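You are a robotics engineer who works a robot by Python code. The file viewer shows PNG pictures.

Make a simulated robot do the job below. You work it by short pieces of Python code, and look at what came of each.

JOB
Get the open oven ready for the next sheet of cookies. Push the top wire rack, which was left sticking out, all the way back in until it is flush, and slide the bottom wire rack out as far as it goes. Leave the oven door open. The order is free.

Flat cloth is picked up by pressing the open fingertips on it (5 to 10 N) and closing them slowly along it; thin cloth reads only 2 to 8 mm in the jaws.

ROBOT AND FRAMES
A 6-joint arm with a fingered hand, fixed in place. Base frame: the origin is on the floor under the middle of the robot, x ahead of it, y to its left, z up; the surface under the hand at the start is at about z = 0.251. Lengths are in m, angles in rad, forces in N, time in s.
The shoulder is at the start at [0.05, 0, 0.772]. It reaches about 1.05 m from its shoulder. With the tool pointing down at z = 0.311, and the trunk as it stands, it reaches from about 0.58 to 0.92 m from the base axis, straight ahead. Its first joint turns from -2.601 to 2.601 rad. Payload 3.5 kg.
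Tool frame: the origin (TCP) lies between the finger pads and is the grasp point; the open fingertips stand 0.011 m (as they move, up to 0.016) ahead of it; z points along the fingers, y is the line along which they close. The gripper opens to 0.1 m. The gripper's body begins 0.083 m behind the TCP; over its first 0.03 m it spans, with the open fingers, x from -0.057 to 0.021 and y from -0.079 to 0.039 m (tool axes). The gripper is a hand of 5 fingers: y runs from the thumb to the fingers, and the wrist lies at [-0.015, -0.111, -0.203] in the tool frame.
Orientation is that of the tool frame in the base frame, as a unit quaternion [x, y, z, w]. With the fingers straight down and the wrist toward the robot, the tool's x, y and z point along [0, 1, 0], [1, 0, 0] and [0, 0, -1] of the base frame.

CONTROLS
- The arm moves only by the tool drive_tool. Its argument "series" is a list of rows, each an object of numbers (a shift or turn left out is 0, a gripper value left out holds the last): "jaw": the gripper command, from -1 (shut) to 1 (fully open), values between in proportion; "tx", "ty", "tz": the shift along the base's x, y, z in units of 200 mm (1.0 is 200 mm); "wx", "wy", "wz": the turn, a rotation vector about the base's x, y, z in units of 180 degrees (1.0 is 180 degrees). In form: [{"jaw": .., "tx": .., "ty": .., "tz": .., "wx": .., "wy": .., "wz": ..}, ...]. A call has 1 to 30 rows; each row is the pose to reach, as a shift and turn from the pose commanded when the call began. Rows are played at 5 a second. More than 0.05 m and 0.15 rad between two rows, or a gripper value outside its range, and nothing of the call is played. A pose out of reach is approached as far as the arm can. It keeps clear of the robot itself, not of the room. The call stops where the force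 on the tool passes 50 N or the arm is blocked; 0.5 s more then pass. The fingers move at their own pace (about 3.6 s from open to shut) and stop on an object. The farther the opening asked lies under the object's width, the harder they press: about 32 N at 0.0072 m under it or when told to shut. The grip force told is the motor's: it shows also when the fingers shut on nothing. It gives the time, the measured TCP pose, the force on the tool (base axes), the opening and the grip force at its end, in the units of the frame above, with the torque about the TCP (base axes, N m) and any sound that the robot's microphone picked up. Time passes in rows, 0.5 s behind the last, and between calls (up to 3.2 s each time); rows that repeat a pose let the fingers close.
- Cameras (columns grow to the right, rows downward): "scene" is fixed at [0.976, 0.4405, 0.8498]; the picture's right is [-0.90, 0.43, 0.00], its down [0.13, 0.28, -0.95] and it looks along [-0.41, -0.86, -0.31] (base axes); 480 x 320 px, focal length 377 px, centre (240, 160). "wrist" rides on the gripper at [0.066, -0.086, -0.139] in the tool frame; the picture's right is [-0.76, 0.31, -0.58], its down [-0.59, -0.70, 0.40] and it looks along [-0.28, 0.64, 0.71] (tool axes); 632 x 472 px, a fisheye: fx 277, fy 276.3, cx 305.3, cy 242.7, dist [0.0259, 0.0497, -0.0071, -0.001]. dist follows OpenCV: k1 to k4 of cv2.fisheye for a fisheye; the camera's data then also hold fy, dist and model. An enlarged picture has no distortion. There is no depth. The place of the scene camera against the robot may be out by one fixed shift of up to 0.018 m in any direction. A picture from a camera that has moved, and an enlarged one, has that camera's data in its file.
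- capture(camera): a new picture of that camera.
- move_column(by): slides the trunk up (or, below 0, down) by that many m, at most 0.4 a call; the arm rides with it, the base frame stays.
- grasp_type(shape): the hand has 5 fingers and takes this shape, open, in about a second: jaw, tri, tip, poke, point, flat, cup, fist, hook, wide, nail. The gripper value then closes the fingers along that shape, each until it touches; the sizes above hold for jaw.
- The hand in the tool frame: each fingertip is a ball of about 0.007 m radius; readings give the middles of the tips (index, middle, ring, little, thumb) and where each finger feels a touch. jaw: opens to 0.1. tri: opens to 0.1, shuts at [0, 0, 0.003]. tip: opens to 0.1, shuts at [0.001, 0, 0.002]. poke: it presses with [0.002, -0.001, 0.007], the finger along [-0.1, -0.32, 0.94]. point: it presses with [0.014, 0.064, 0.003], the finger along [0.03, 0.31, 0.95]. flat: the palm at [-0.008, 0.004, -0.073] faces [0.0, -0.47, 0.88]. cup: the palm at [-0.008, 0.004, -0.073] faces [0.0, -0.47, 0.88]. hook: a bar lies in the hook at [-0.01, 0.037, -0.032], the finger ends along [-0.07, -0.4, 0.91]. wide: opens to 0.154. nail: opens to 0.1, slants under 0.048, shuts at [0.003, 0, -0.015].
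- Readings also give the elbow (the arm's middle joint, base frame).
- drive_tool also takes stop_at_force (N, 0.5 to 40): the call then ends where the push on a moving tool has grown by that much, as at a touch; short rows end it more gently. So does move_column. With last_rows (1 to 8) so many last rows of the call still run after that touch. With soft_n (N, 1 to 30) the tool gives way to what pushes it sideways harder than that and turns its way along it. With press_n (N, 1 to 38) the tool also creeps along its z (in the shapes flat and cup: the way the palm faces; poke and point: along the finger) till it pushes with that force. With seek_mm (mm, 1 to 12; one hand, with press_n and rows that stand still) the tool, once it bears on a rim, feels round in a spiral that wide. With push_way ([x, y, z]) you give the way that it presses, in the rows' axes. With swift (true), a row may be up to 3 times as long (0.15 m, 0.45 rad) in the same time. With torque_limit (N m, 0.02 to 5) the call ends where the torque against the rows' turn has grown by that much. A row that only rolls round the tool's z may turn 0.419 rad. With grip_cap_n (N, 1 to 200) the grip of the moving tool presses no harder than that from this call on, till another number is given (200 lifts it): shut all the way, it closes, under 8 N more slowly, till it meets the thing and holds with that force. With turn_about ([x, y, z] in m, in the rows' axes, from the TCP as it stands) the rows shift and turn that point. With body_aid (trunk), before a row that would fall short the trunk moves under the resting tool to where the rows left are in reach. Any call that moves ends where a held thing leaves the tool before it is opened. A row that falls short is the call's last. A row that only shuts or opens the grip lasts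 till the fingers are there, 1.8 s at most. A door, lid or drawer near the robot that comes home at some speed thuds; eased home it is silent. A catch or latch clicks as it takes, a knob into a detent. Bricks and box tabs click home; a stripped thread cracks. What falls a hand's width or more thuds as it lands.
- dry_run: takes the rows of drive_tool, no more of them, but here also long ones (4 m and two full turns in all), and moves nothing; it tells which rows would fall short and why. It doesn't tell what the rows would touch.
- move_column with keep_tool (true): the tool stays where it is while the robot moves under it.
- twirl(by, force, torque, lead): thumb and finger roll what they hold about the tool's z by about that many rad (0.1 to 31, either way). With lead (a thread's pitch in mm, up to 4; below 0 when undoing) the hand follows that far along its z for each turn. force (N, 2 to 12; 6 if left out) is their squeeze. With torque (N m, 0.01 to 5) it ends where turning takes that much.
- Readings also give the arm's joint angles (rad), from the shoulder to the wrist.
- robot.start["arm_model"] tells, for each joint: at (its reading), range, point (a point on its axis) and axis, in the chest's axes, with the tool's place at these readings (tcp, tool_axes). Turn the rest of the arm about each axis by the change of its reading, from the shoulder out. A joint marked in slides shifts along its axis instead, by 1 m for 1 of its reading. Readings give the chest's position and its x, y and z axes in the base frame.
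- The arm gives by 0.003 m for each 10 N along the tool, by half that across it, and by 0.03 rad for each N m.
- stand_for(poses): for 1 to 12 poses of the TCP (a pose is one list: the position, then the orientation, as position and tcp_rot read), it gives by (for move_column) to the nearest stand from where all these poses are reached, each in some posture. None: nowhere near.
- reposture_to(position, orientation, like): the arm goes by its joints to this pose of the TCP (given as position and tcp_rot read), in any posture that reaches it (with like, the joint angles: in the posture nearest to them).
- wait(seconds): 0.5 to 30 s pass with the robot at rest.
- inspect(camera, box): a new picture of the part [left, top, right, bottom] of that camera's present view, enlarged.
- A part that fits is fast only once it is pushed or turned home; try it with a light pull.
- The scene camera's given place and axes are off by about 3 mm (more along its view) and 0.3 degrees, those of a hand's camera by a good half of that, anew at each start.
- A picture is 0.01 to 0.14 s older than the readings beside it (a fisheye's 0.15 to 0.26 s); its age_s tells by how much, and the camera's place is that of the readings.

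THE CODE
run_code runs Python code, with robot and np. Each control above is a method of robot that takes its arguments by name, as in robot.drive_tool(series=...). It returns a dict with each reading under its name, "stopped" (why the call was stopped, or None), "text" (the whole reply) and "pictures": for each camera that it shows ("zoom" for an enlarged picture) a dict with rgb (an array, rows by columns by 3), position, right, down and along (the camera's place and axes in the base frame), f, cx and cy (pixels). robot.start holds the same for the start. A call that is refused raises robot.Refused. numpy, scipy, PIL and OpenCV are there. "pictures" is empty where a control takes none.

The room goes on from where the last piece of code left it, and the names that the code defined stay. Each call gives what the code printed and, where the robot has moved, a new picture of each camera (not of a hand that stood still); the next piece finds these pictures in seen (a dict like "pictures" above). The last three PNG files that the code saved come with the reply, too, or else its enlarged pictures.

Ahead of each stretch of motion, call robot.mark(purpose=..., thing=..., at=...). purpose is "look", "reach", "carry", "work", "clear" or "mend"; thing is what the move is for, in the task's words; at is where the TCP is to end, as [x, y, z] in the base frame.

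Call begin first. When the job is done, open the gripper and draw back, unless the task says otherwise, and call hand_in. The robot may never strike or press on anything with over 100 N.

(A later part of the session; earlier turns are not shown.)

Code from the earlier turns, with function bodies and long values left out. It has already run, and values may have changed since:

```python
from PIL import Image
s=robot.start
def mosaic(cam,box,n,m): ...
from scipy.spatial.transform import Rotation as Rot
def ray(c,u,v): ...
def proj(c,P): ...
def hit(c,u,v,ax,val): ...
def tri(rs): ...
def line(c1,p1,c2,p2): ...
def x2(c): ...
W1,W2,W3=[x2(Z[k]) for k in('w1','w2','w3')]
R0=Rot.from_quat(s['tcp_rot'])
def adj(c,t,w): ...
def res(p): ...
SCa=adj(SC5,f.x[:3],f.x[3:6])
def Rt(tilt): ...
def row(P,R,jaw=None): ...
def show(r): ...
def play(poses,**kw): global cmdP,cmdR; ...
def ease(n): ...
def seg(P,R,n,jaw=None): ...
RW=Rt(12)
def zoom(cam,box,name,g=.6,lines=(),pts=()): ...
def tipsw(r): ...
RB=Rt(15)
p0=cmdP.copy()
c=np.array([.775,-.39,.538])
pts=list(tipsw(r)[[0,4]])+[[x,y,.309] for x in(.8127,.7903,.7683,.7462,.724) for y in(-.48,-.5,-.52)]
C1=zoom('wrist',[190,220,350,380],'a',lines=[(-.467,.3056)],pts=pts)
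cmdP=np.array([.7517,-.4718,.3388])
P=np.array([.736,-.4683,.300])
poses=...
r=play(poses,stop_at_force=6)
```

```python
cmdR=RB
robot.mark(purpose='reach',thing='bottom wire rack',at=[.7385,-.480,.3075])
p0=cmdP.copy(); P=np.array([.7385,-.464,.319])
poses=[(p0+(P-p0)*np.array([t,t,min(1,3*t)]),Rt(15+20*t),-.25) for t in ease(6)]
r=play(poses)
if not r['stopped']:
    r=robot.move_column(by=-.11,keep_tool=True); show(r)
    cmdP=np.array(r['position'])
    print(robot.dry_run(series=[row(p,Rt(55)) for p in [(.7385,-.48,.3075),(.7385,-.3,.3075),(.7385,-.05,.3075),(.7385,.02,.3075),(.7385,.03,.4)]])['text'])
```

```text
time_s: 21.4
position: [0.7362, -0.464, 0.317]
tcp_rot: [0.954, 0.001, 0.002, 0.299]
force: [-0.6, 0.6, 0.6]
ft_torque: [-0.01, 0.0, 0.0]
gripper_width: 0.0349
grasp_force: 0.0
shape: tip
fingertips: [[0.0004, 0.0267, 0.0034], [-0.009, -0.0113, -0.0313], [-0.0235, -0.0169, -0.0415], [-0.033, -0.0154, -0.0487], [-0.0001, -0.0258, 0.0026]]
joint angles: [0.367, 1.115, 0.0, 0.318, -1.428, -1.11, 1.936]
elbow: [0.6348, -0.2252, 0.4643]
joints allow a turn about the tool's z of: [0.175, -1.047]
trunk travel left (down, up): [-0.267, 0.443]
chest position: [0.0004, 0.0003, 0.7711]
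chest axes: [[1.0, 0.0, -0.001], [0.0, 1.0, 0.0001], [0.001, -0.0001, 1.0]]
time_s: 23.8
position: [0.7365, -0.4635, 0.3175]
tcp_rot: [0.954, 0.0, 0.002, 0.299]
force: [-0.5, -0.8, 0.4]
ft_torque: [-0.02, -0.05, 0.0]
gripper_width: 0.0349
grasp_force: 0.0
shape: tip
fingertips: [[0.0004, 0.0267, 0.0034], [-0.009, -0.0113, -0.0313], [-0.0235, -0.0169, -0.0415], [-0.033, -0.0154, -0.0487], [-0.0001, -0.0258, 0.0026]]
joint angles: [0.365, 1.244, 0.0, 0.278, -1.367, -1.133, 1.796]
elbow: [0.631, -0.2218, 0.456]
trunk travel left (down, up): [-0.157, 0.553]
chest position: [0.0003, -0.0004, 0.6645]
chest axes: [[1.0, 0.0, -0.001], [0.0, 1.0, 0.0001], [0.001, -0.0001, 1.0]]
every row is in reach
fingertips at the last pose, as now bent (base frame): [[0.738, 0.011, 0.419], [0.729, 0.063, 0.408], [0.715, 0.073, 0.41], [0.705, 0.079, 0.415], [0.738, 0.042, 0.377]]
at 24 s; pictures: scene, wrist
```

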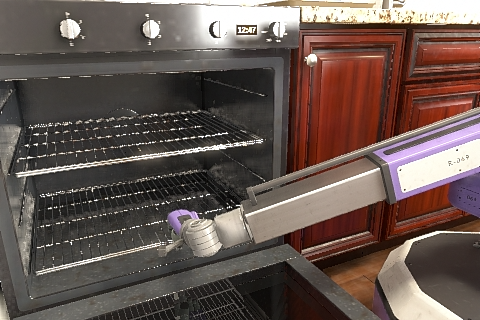

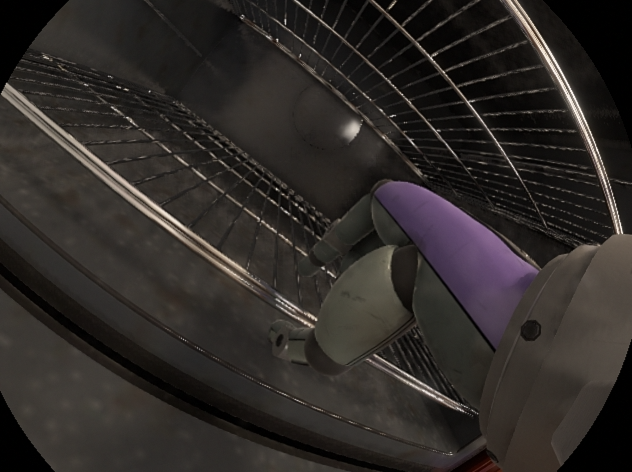

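```python
cmdR=Rt(35)
X=.7365
robot.mark(purpose='reach',thing='bottom wire rack',at=[X,-.480,.3075])
poses=[([X,y,z],Rt(t)) for y,z,t in [(-.4635,.3165,37),(-.464,.3145,41),(-.465,.312,46),(-.467,.310,50),(-.470,.3085,53),(-.474,.3075,55),(-.4775,.3075,55),(-.480,.3075,55)]]
r=play(poses,stop_at_force=5)
print(tipsw(r))
C3=zoom('wrist',[220,220,360,360],'a',lines=[(-.467,.3056)],pts=tipsw(r)[[0,4]])
_=zoom('scene',[140,190,290,290],'b',g=.8)
```

```text
time_s: 25.7
position: [0.7357, -0.4795, 0.3088]
tcp_rot: [0.887, 0.001, 0.0, 0.463]
force: [0.1, -1.2, -0.2]
ft_torque: [0.01, 0.0, -0.02]
gripper_width: 0.0349
grasp_force: 0.0
shape: tip
fingertips: [[0.0004, 0.0267, 0.0034], [-0.009, -0.0113, -0.0313], [-0.0235, -0.0169, -0.0415], [-0.033, -0.0154, -0.0487], [-0.0001, -0.0258, 0.0026]]
joint angles: [0.356, 1.138, 0.0, 0.307, -1.761, -1.262, 2.039]
elbow: [0.6337, -0.2208, 0.3786]
joints allow a turn about the tool's z of: [0.175, -1.396]
trunk travel left (down, up): [-0.157, 0.553]
chest position: [0.0002, -0.0004, 0.6645]
chest axes: [[1.0, 0.0, -0.001], [0.0, 1.0, 0.0], [0.001, 0.0, 1.0]]
[[ 0.7362 -0.4976  0.3288]
 [ 0.7267 -0.4474  0.3174]
 [ 0.7121 -0.4358  0.3187]
 [ 0.7026 -0.4308  0.324 ]
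 [ 0.7356 -0.4669  0.2861]]
at 26 s; pictures: scene, wrist, a.png, b.png
```

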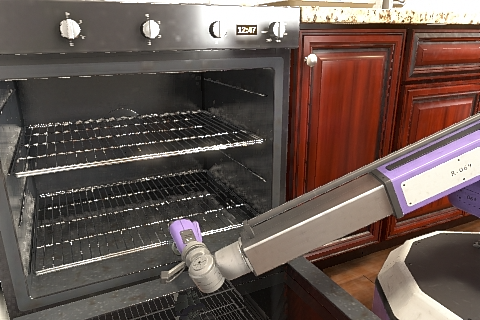

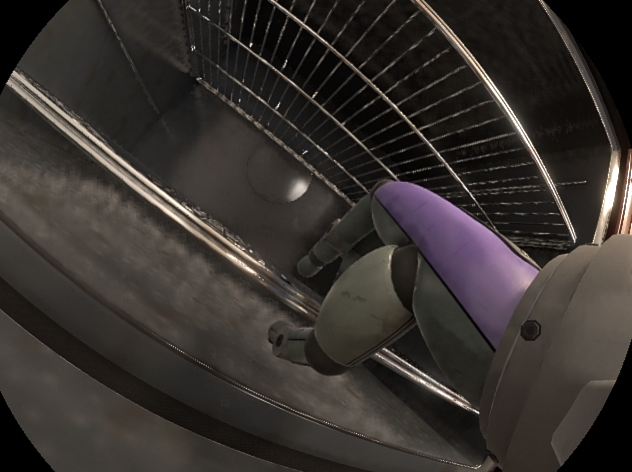

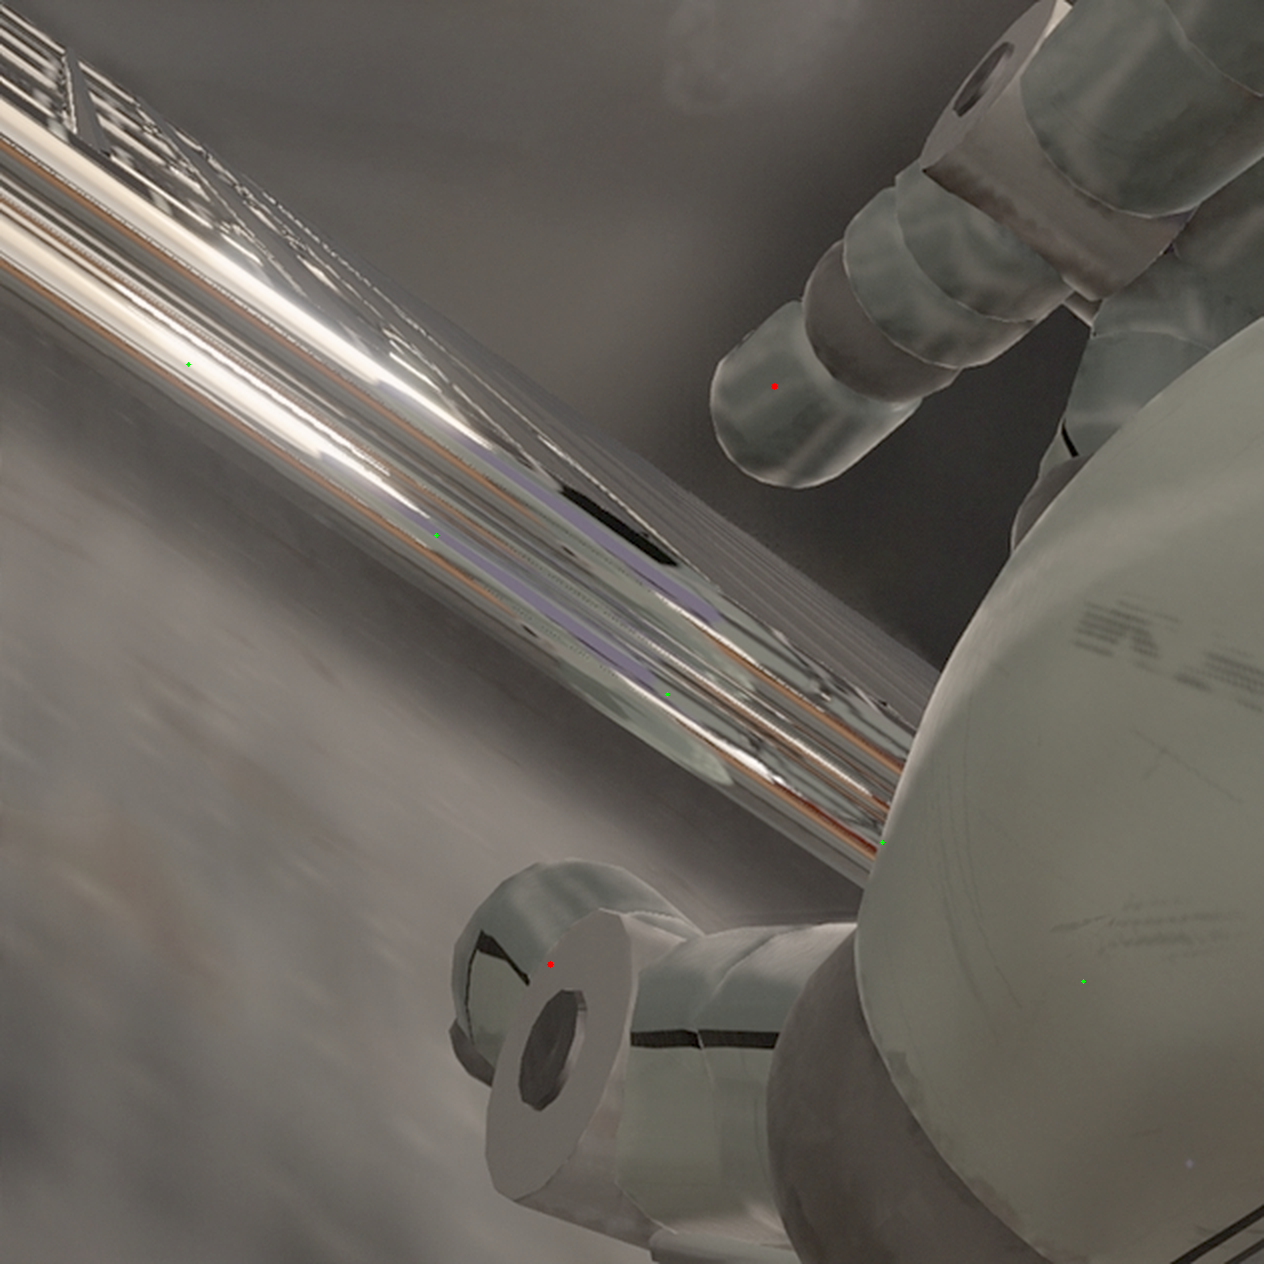

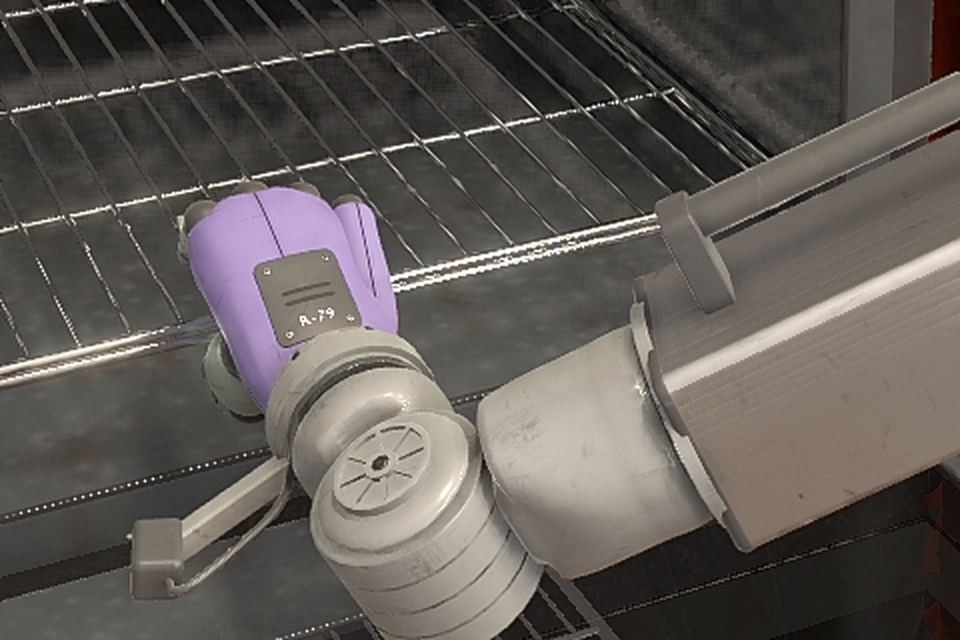

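```python
P=[X,-.483,.308]
robot.mark(purpose='reach',thing='bottom wire rack',at=P)
r=play([(P,Rt(55),-.4),(P,Rt(55),-1),(P,Rt(55),-1)],grip_cap_n=20)
print(tipsw(r))
C4=zoom('wrist',[220,220,360,360],'a',pts=tipsw(r)[[0,4]])
```

```text
time_s: 27.8
position: [0.736, -0.4811, 0.3085]
tcp_rot: [0.884, -0.001, 0.002, 0.468]
force: [2.5, 0.7, 0.1]
mean force: [-2.93, 0.86, 0.18]
ft_torque: [-0.53, -0.03, 0.09]
gripper_width: 0.02
grasp_force: 19.9
shape: tip
fingertips: [[0.0061, 0.0106, 0.0033], [-0.0087, -0.0159, -0.0425], [-0.0225, -0.019, -0.0492], [-0.0317, -0.0169, -0.0589], [0.0011, -0.0147, 0.0017]]
touch: [[0.0059, 0.0078, 0.0052], -, -, -, [-0.0005, -0.015, -0.0103]]
joint angles: [0.358, 1.134, 0.0, 0.311, -1.777, -1.269, 2.053]
elbow: [0.6383, -0.2146, 0.373]
joints allow a turn about the tool's z of: [0.175, -1.396]
trunk travel left (down, up): [-0.157, 0.553]
chest position: [0.0003, -0.0005, 0.6645]
chest axes: [[1.0, 0.0002, -0.0011], [-0.0002, 1.0, 0.0001], [0.0011, -0.0001, 1.0]]
[[ 0.7421 -0.4898  0.3154]
 [ 0.7272 -0.437   0.3192]
 [ 0.7134 -0.4297  0.3203]
 [ 0.7042 -0.4229  0.3275]
 [ 0.7372 -0.4742  0.2954]]
at 28 s; pictures: scene, wrist, a.png
```

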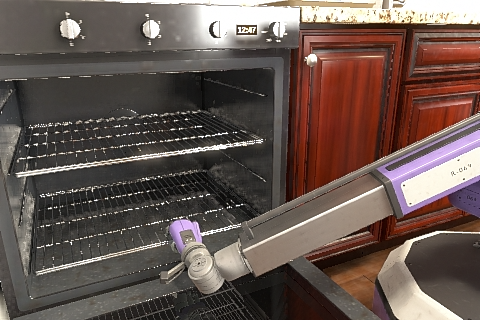

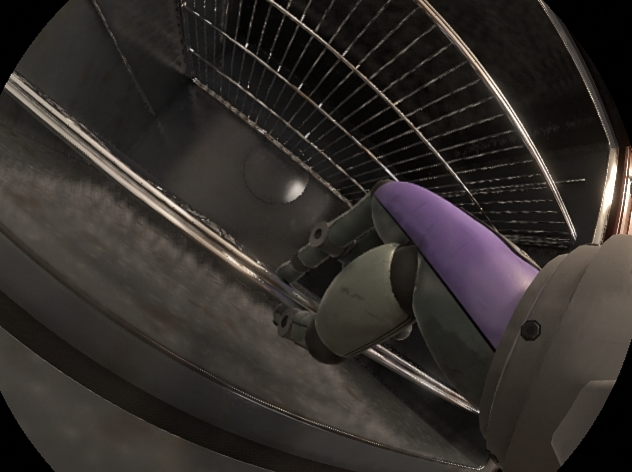

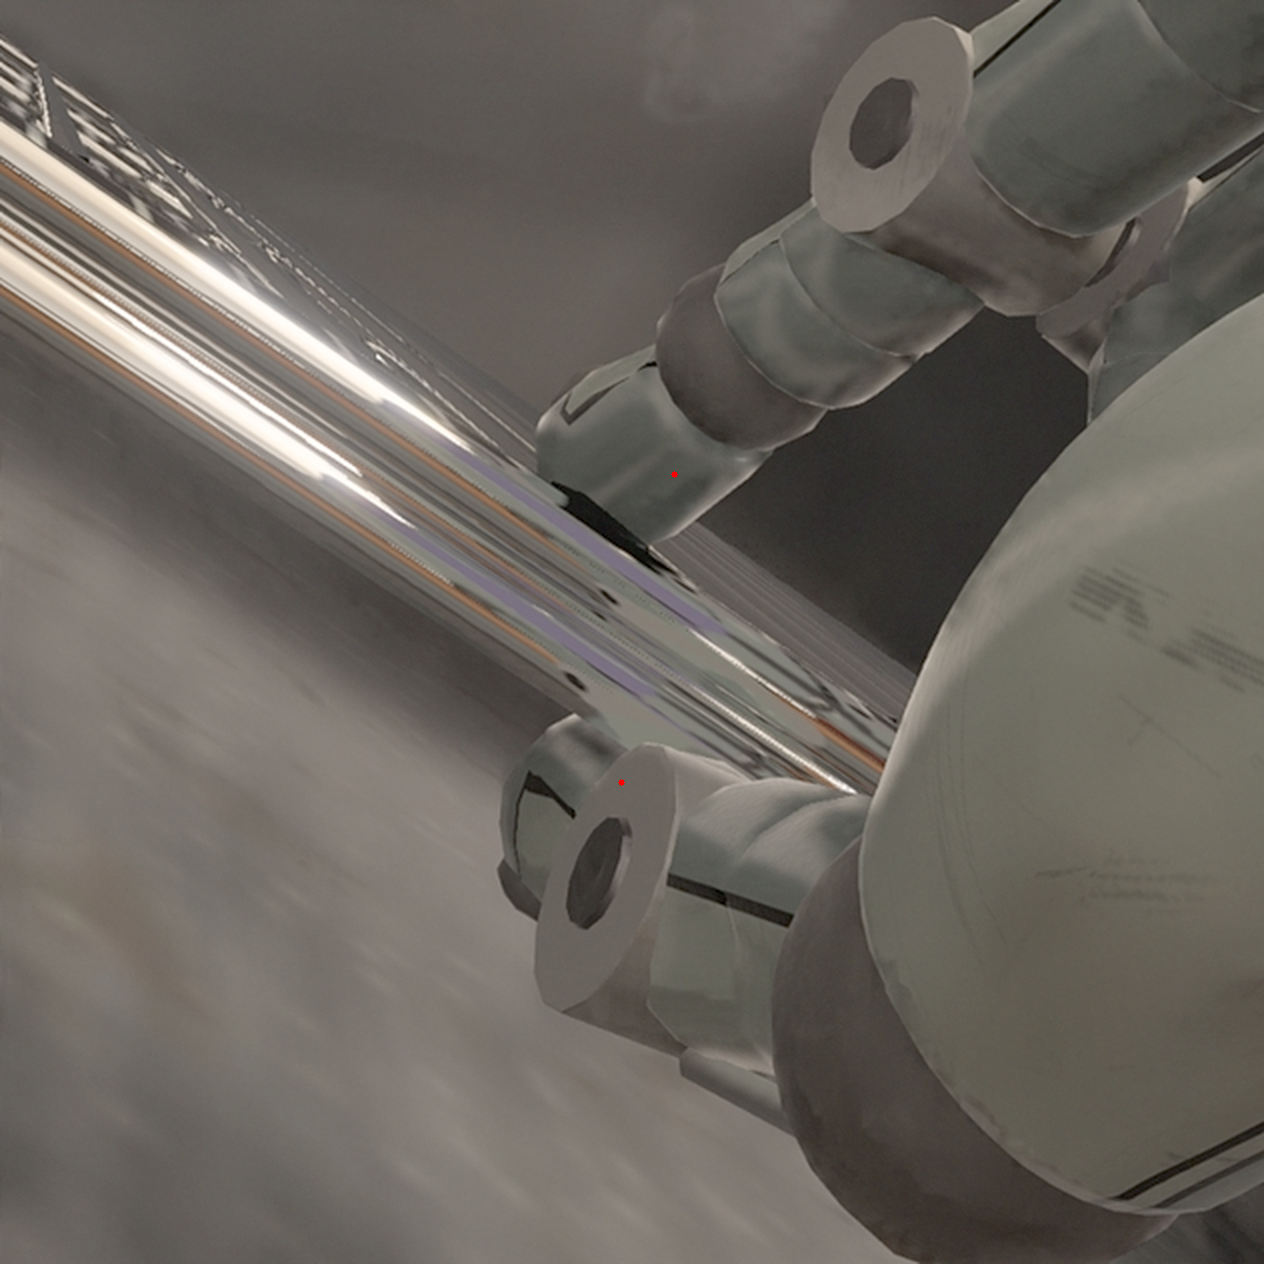

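```python
P=[X-.001,-.263,.308]
robot.mark(purpose='work',thing='bottom wire rack',at=P)
r=play(seg(P,Rt(55),20))
```

```text
time_s: 32.1
position: [0.7355, -0.2637, 0.3074]
tcp_rot: [0.883, 0.005, 0.001, 0.47]
force: [3.9, -0.4, 0.6]
ft_torque: [-0.52, 0.0, 0.13]
gripper_width: 0.0132
grasp_force: 20.1
shape: tip
fingertips: [[0.0019, 0.013, 0.003], [-0.0083, -0.0163, -0.0487], [-0.0231, -0.0195, -0.055], [-0.0322, -0.0176, -0.0631], [0.002, -0.0133, 0.0015]]
touch: [[0.0025, 0.0104, 0.0052], -, -, -, [0.0016, -0.0141, -0.0091]]
joint angles: [0.051, 1.108, 0.0, 0.269, -1.642, -1.543, 2.033]
elbow: [0.6295, -0.0299, 0.3751]
joints allow a turn about the tool's z of: [0.698, -4.014]
trunk travel left (down, up): [-0.157, 0.553]
chest position: [0.0005, -0.0001, 0.6645]
chest axes: [[1.0, 0.0, -0.0013], [0.0, 1.0, -0.0004], [0.0013, 0.0004, 1.0]]
at 32 s; pictures: scene, wrist
```

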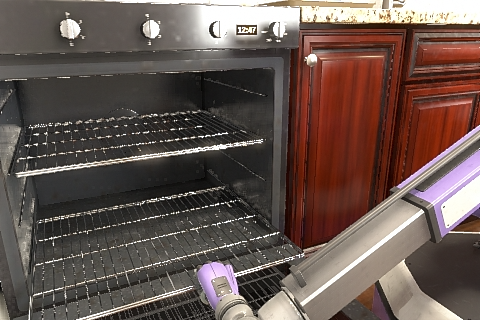

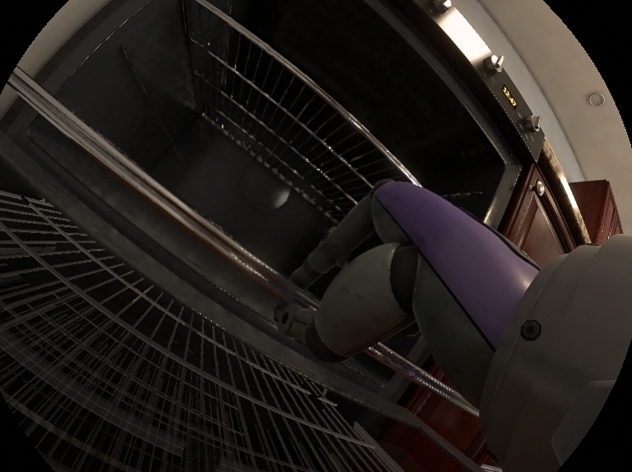

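```python
robot.mark(purpose='work',thing='bottom wire rack',at=[X,-.113,.308])
r=play([([X-.001+.001*i/30,-.263+.005*i,.308],Rt(55)) for i in range(1,31)],stop_at_force=11)
```

```text
time_s: 35.5
position: [0.7357, -0.1881, 0.3072]
tcp_rot: [0.887, 0.001, 0.0, 0.462]
force: [-0.3, -1.2, -0.5]
ft_torque: [-0.01, 0.0, 0.0]
gripper_width: 0.0149
grasp_force: 0.1
shape: tip
fingertips: [[0.0018, 0.0091, 0.0027], [-0.0087, -0.0153, -0.0431], [-0.0233, -0.0189, -0.0489], [-0.0317, -0.0169, -0.0566], [0.003, -0.0053, 0.0012]]
joint angles: [-0.063, 1.114, 0.0, 0.269, -1.574, -1.642, 2.026]
elbow: [0.6305, 0.0345, 0.375]
joints allow a turn about the tool's z of: [0.698, -4.189]
trunk travel left (down, up): [-0.159, 0.551]
chest position: [0.0002, 0.0001, 0.6645]
chest axes: [[1.0, 0.0001, -0.001], [-0.0001, 1.0, -0.0007], [0.001, 0.0007, 1.0]]
stopped in row 16: the held thing left the tool; the commanded pose is now the measured one
at 36 s; pictures: scene, wrist
```

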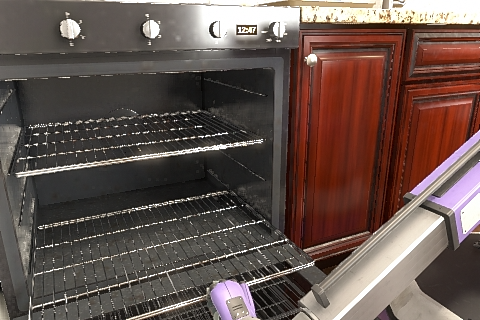

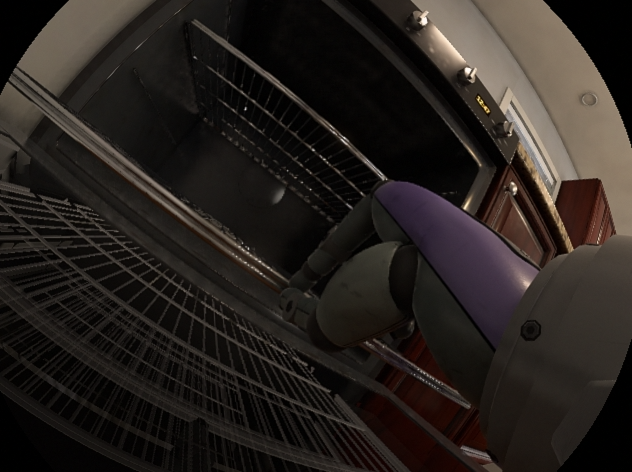

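```python
print(tipsw(r))
D1=zoom('scene',[240,215,336,279],'a',g=.8)
D2=zoom('wrist',[220,220,360,360],'b',pts=tipsw(r)[[0,4]])
M2,_=mosaic('scene',[0,128,384,320],4,3); Image.fromarray(M2).save('c.png')
```

```text
[[ 0.7375 -0.1955  0.3131]
 [ 0.7269 -0.144   0.3194]
 [ 0.7123 -0.1372  0.3198]
 [ 0.7039 -0.1321  0.3258]
 [ 0.7387 -0.186   0.3022]]
at 36 s; pictures: a.png, b.png, c.png
```

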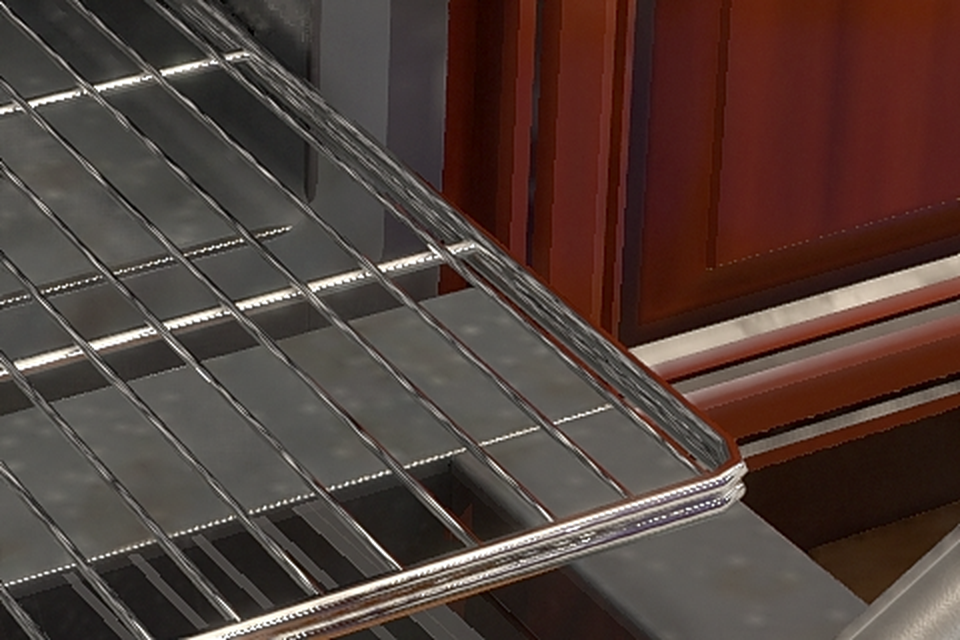

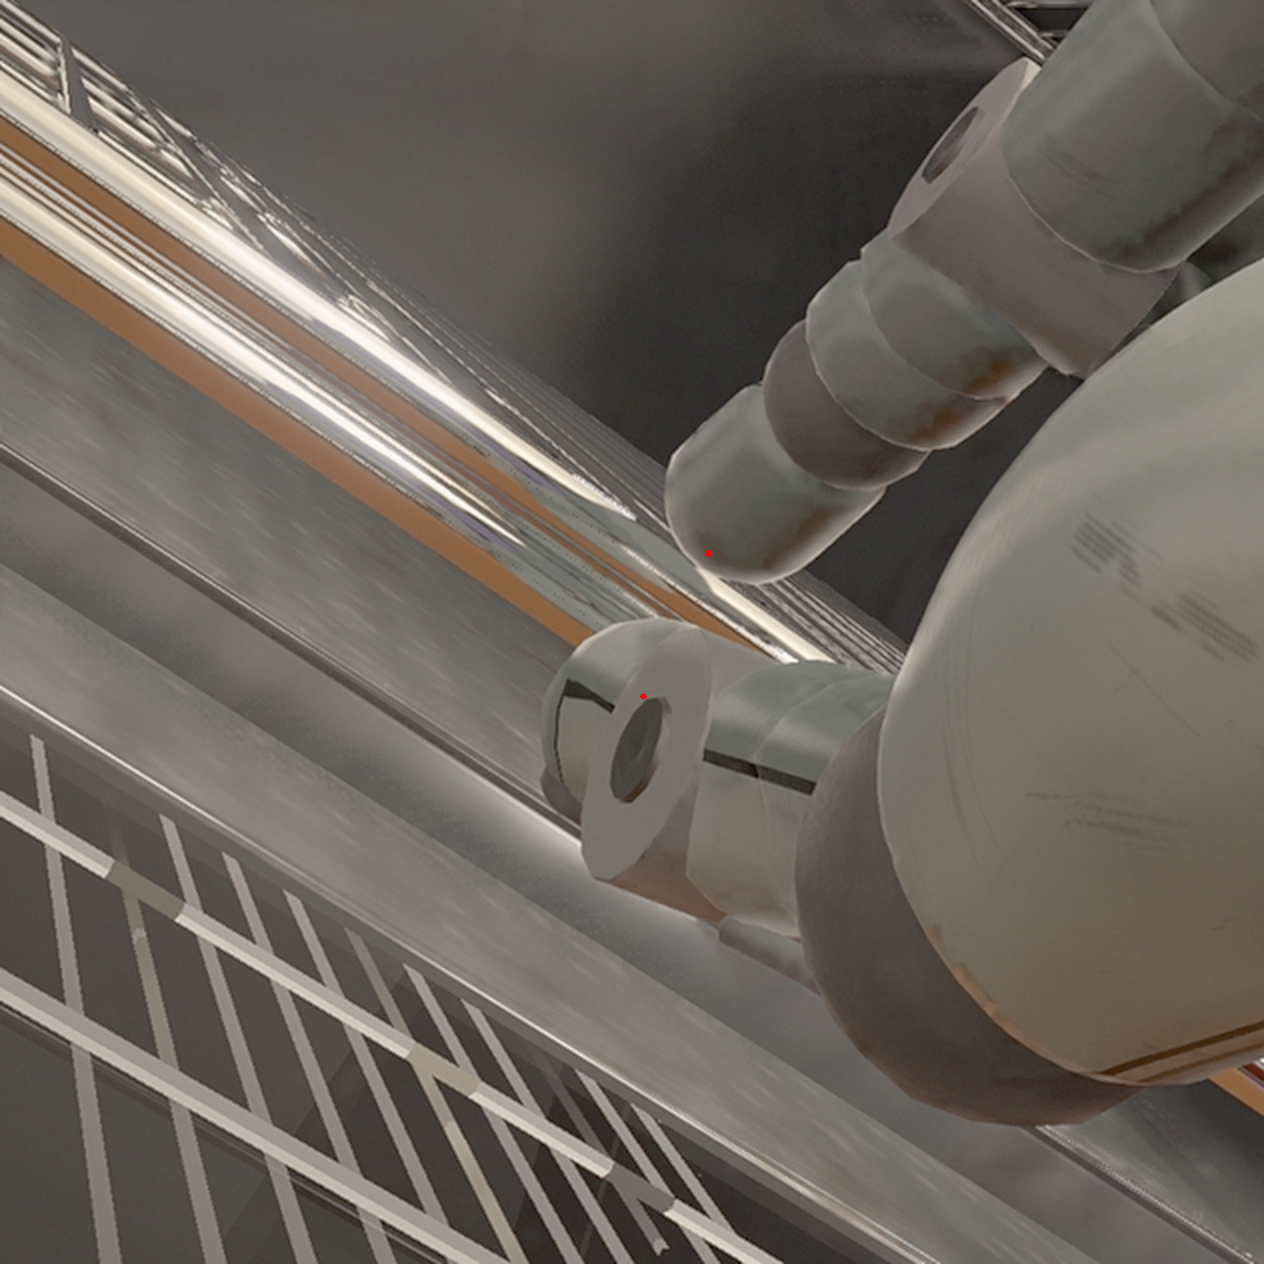

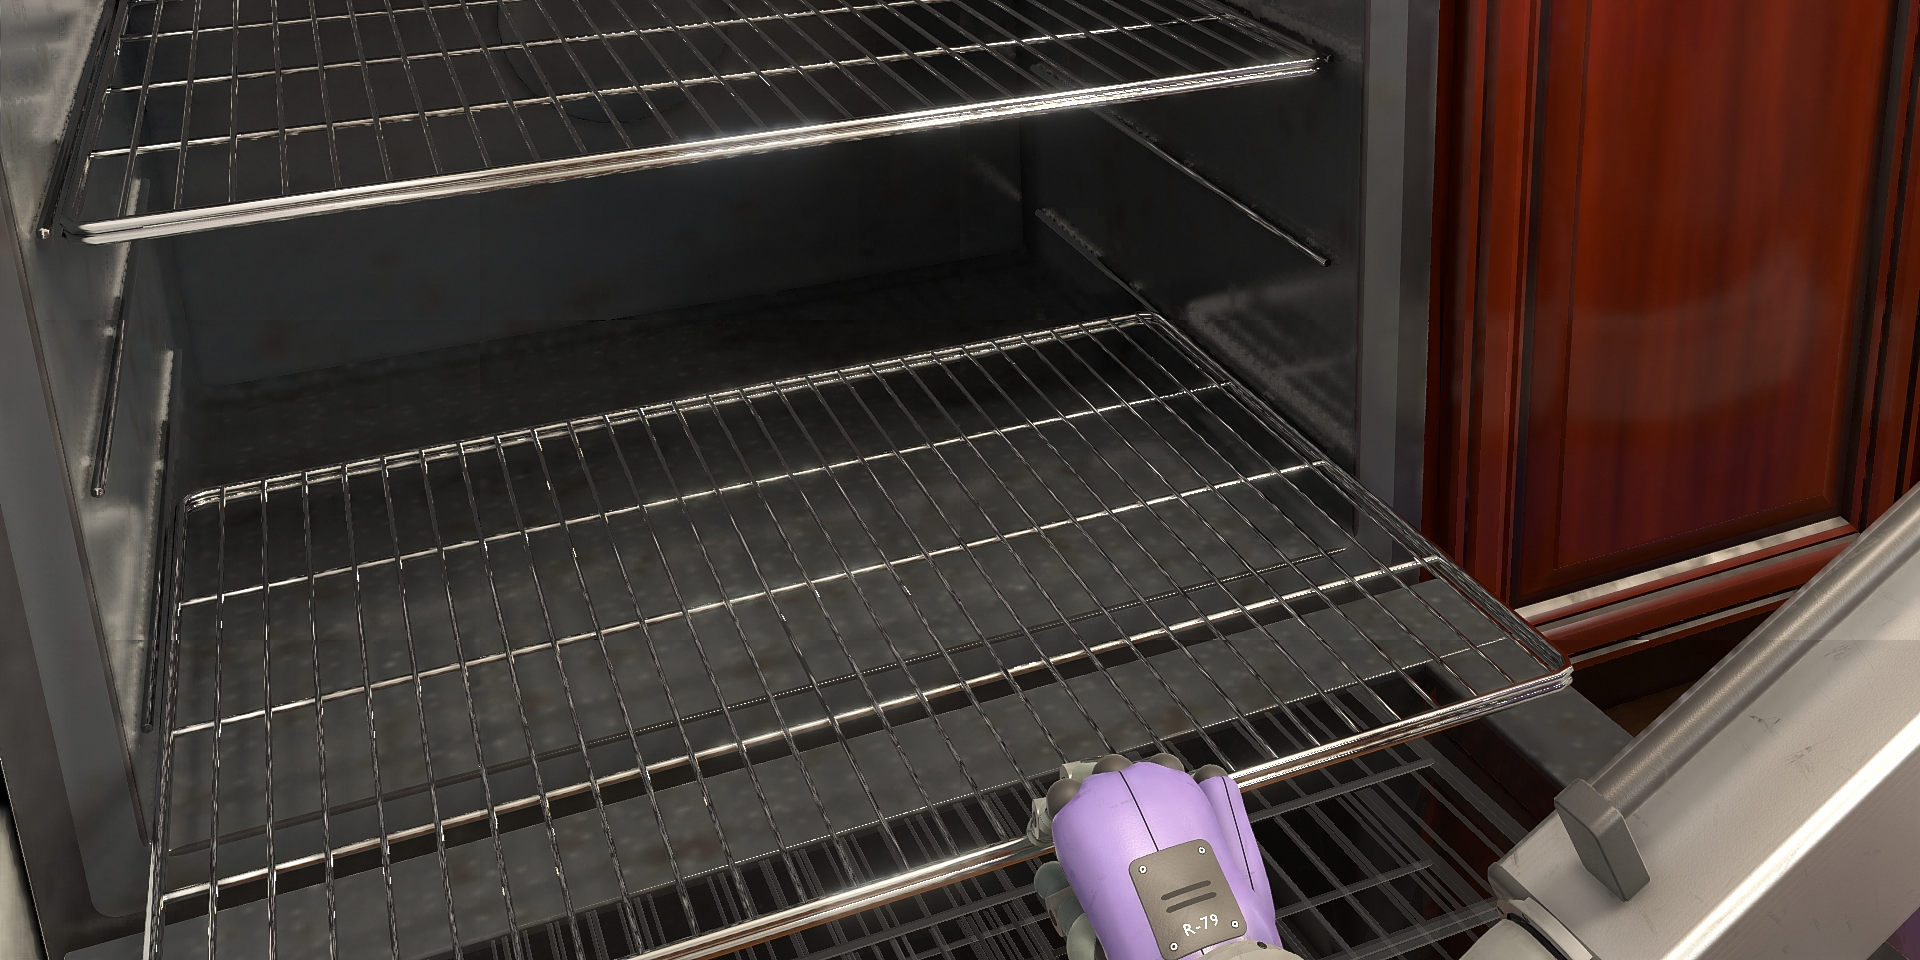

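```python
def yy(pts,z): return [hit(SCa,*p,2,z)[:2].round(4) for p in pts]
for zb in(.308,.312):
    print('bottom in ',yy([(200,1361),(1290,1105)],zb),'cross1',yy([(200,1236),(1210,1024)],zb+.002))
    print('bottom out',yy([(700,1586),(1550,1325)],zb),'cross1',yy([(200,1532),(1430,1200)],zb+.002))
for zt in(.558,.562):
    print('top in ',yy([(100,873),(1310,705)],zt))
    print('top out',yy([(100,1118),(1500,855)],zt))
```

```text
bottom in  [array([ 1.0631, -0.4704]), array([ 0.4709, -0.4712])] cross1 [array([ 1.0652, -0.5933]), array([ 0.4655, -0.5934])]
bottom out [array([ 0.8792, -0.211 ]), array([ 0.4667, -0.2104])] cross1 [array([ 1.0602, -0.3323]), array([ 0.4571, -0.335 ])]
bottom in  [array([ 1.0624, -0.4636]), array([ 0.4746, -0.4644])] cross1 [array([ 1.0644, -0.5855]), array([ 0.4692, -0.5856])]
bottom out [array([ 0.8798, -0.2061]), array([ 0.4705, -0.2056])] cross1 [array([ 1.0595, -0.3265]), array([ 0.4609, -0.3292])]
top in  [array([ 1.0638, -0.4674]), array([ 0.4597, -0.4728])]
top out [array([ 1.0486, -0.2072]), array([ 0.5066, -0.2141])]
top in  [array([ 1.0624, -0.4546]), array([ 0.4669, -0.4599])]
top out [array([ 1.0474, -0.1982]), array([ 0.5131, -0.205 ])]
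at 36 s; pictures: none, as the robot has not moved
```

```python
P=np.array([.736,-.10,.45])
robot.mark(purpose='clear',thing='bottom wire rack',at=P.tolist())
r=play(seg(P,Rt(45),15,1))
M3,_=mosaic('scene',[0,0,384,320],4,5); Image.fromarray(M3).save('c.png')
```

```text
time_s: 39.7
position: [0.7367, -0.0998, 0.451]
tcp_rot: [0.923, -0.002, -0.001, 0.384]
force: [0.3, 0.0, 0.3]
ft_torque: [0.01, 0.01, 0.0]
gripper_width: 0.1
grasp_force: 0.0
shape: tip
fingertips: [[0.0006, 0.0545, -0.0008], [-0.0093, -0.0127, -0.0312], [-0.0241, -0.016, -0.0397], [-0.033, -0.0145, -0.0494], [0.0001, -0.0583, 0.0028]]
joint angles: [-0.18, 1.356, 0.0, 0.218, -1.396, -1.719, 1.81]
elbow: [0.6228, 0.1028, 0.5377]
joints allow a turn about the tool's z of: [0.524, -3.142]
trunk travel left (down, up): [-0.159, 0.551]
chest position: [0.0012, 0.0018, 0.6641]
chest axes: [[1.0, 0.0, -0.001], [0.0, 1.0, -0.0008], [0.001, 0.0008, 1.0]]
at 40 s; pictures: scene, wrist, c.png
```

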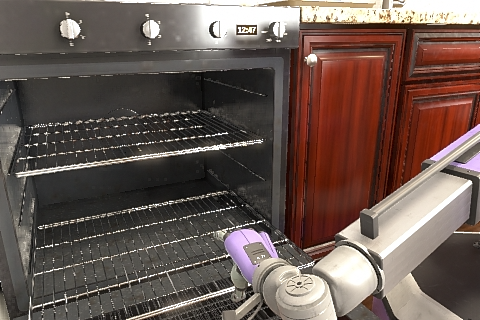

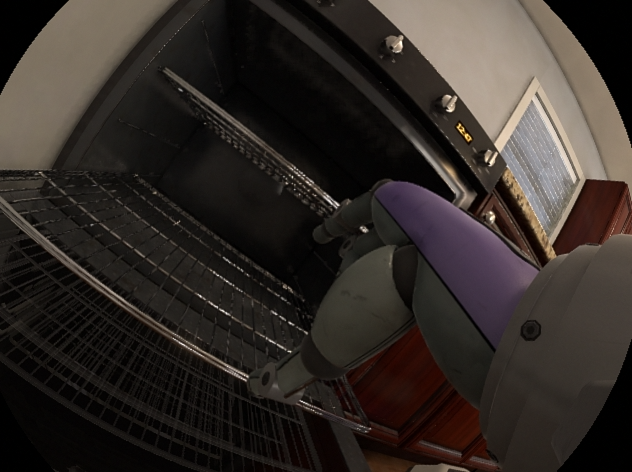

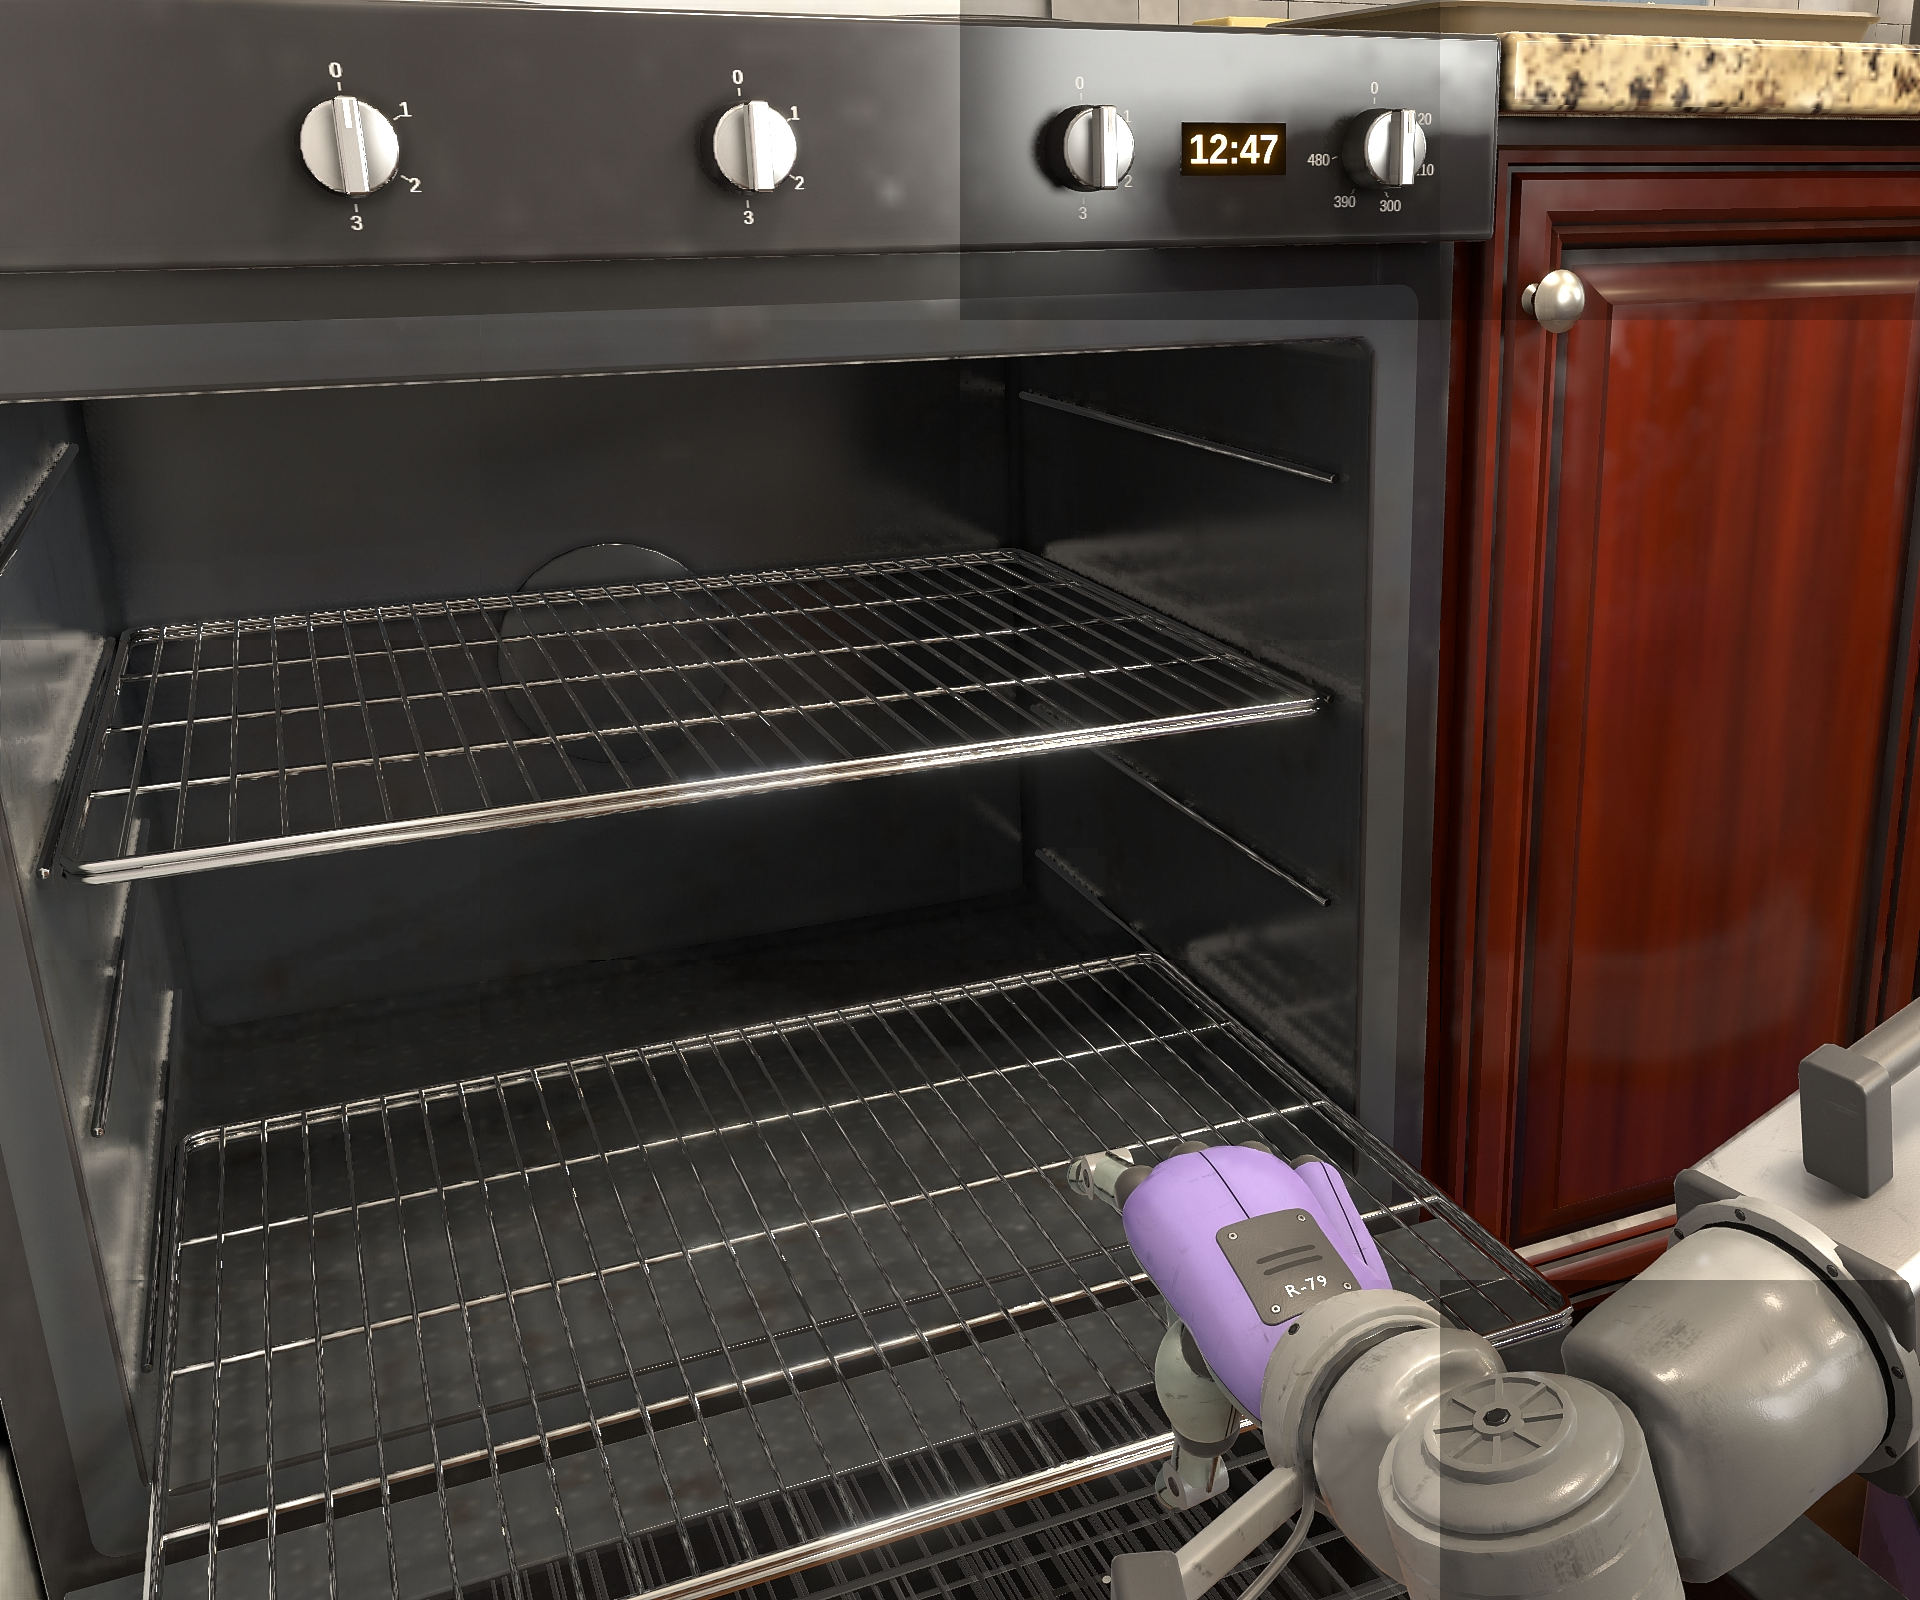

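Request:
hand_in()

```text
Handed in.
```

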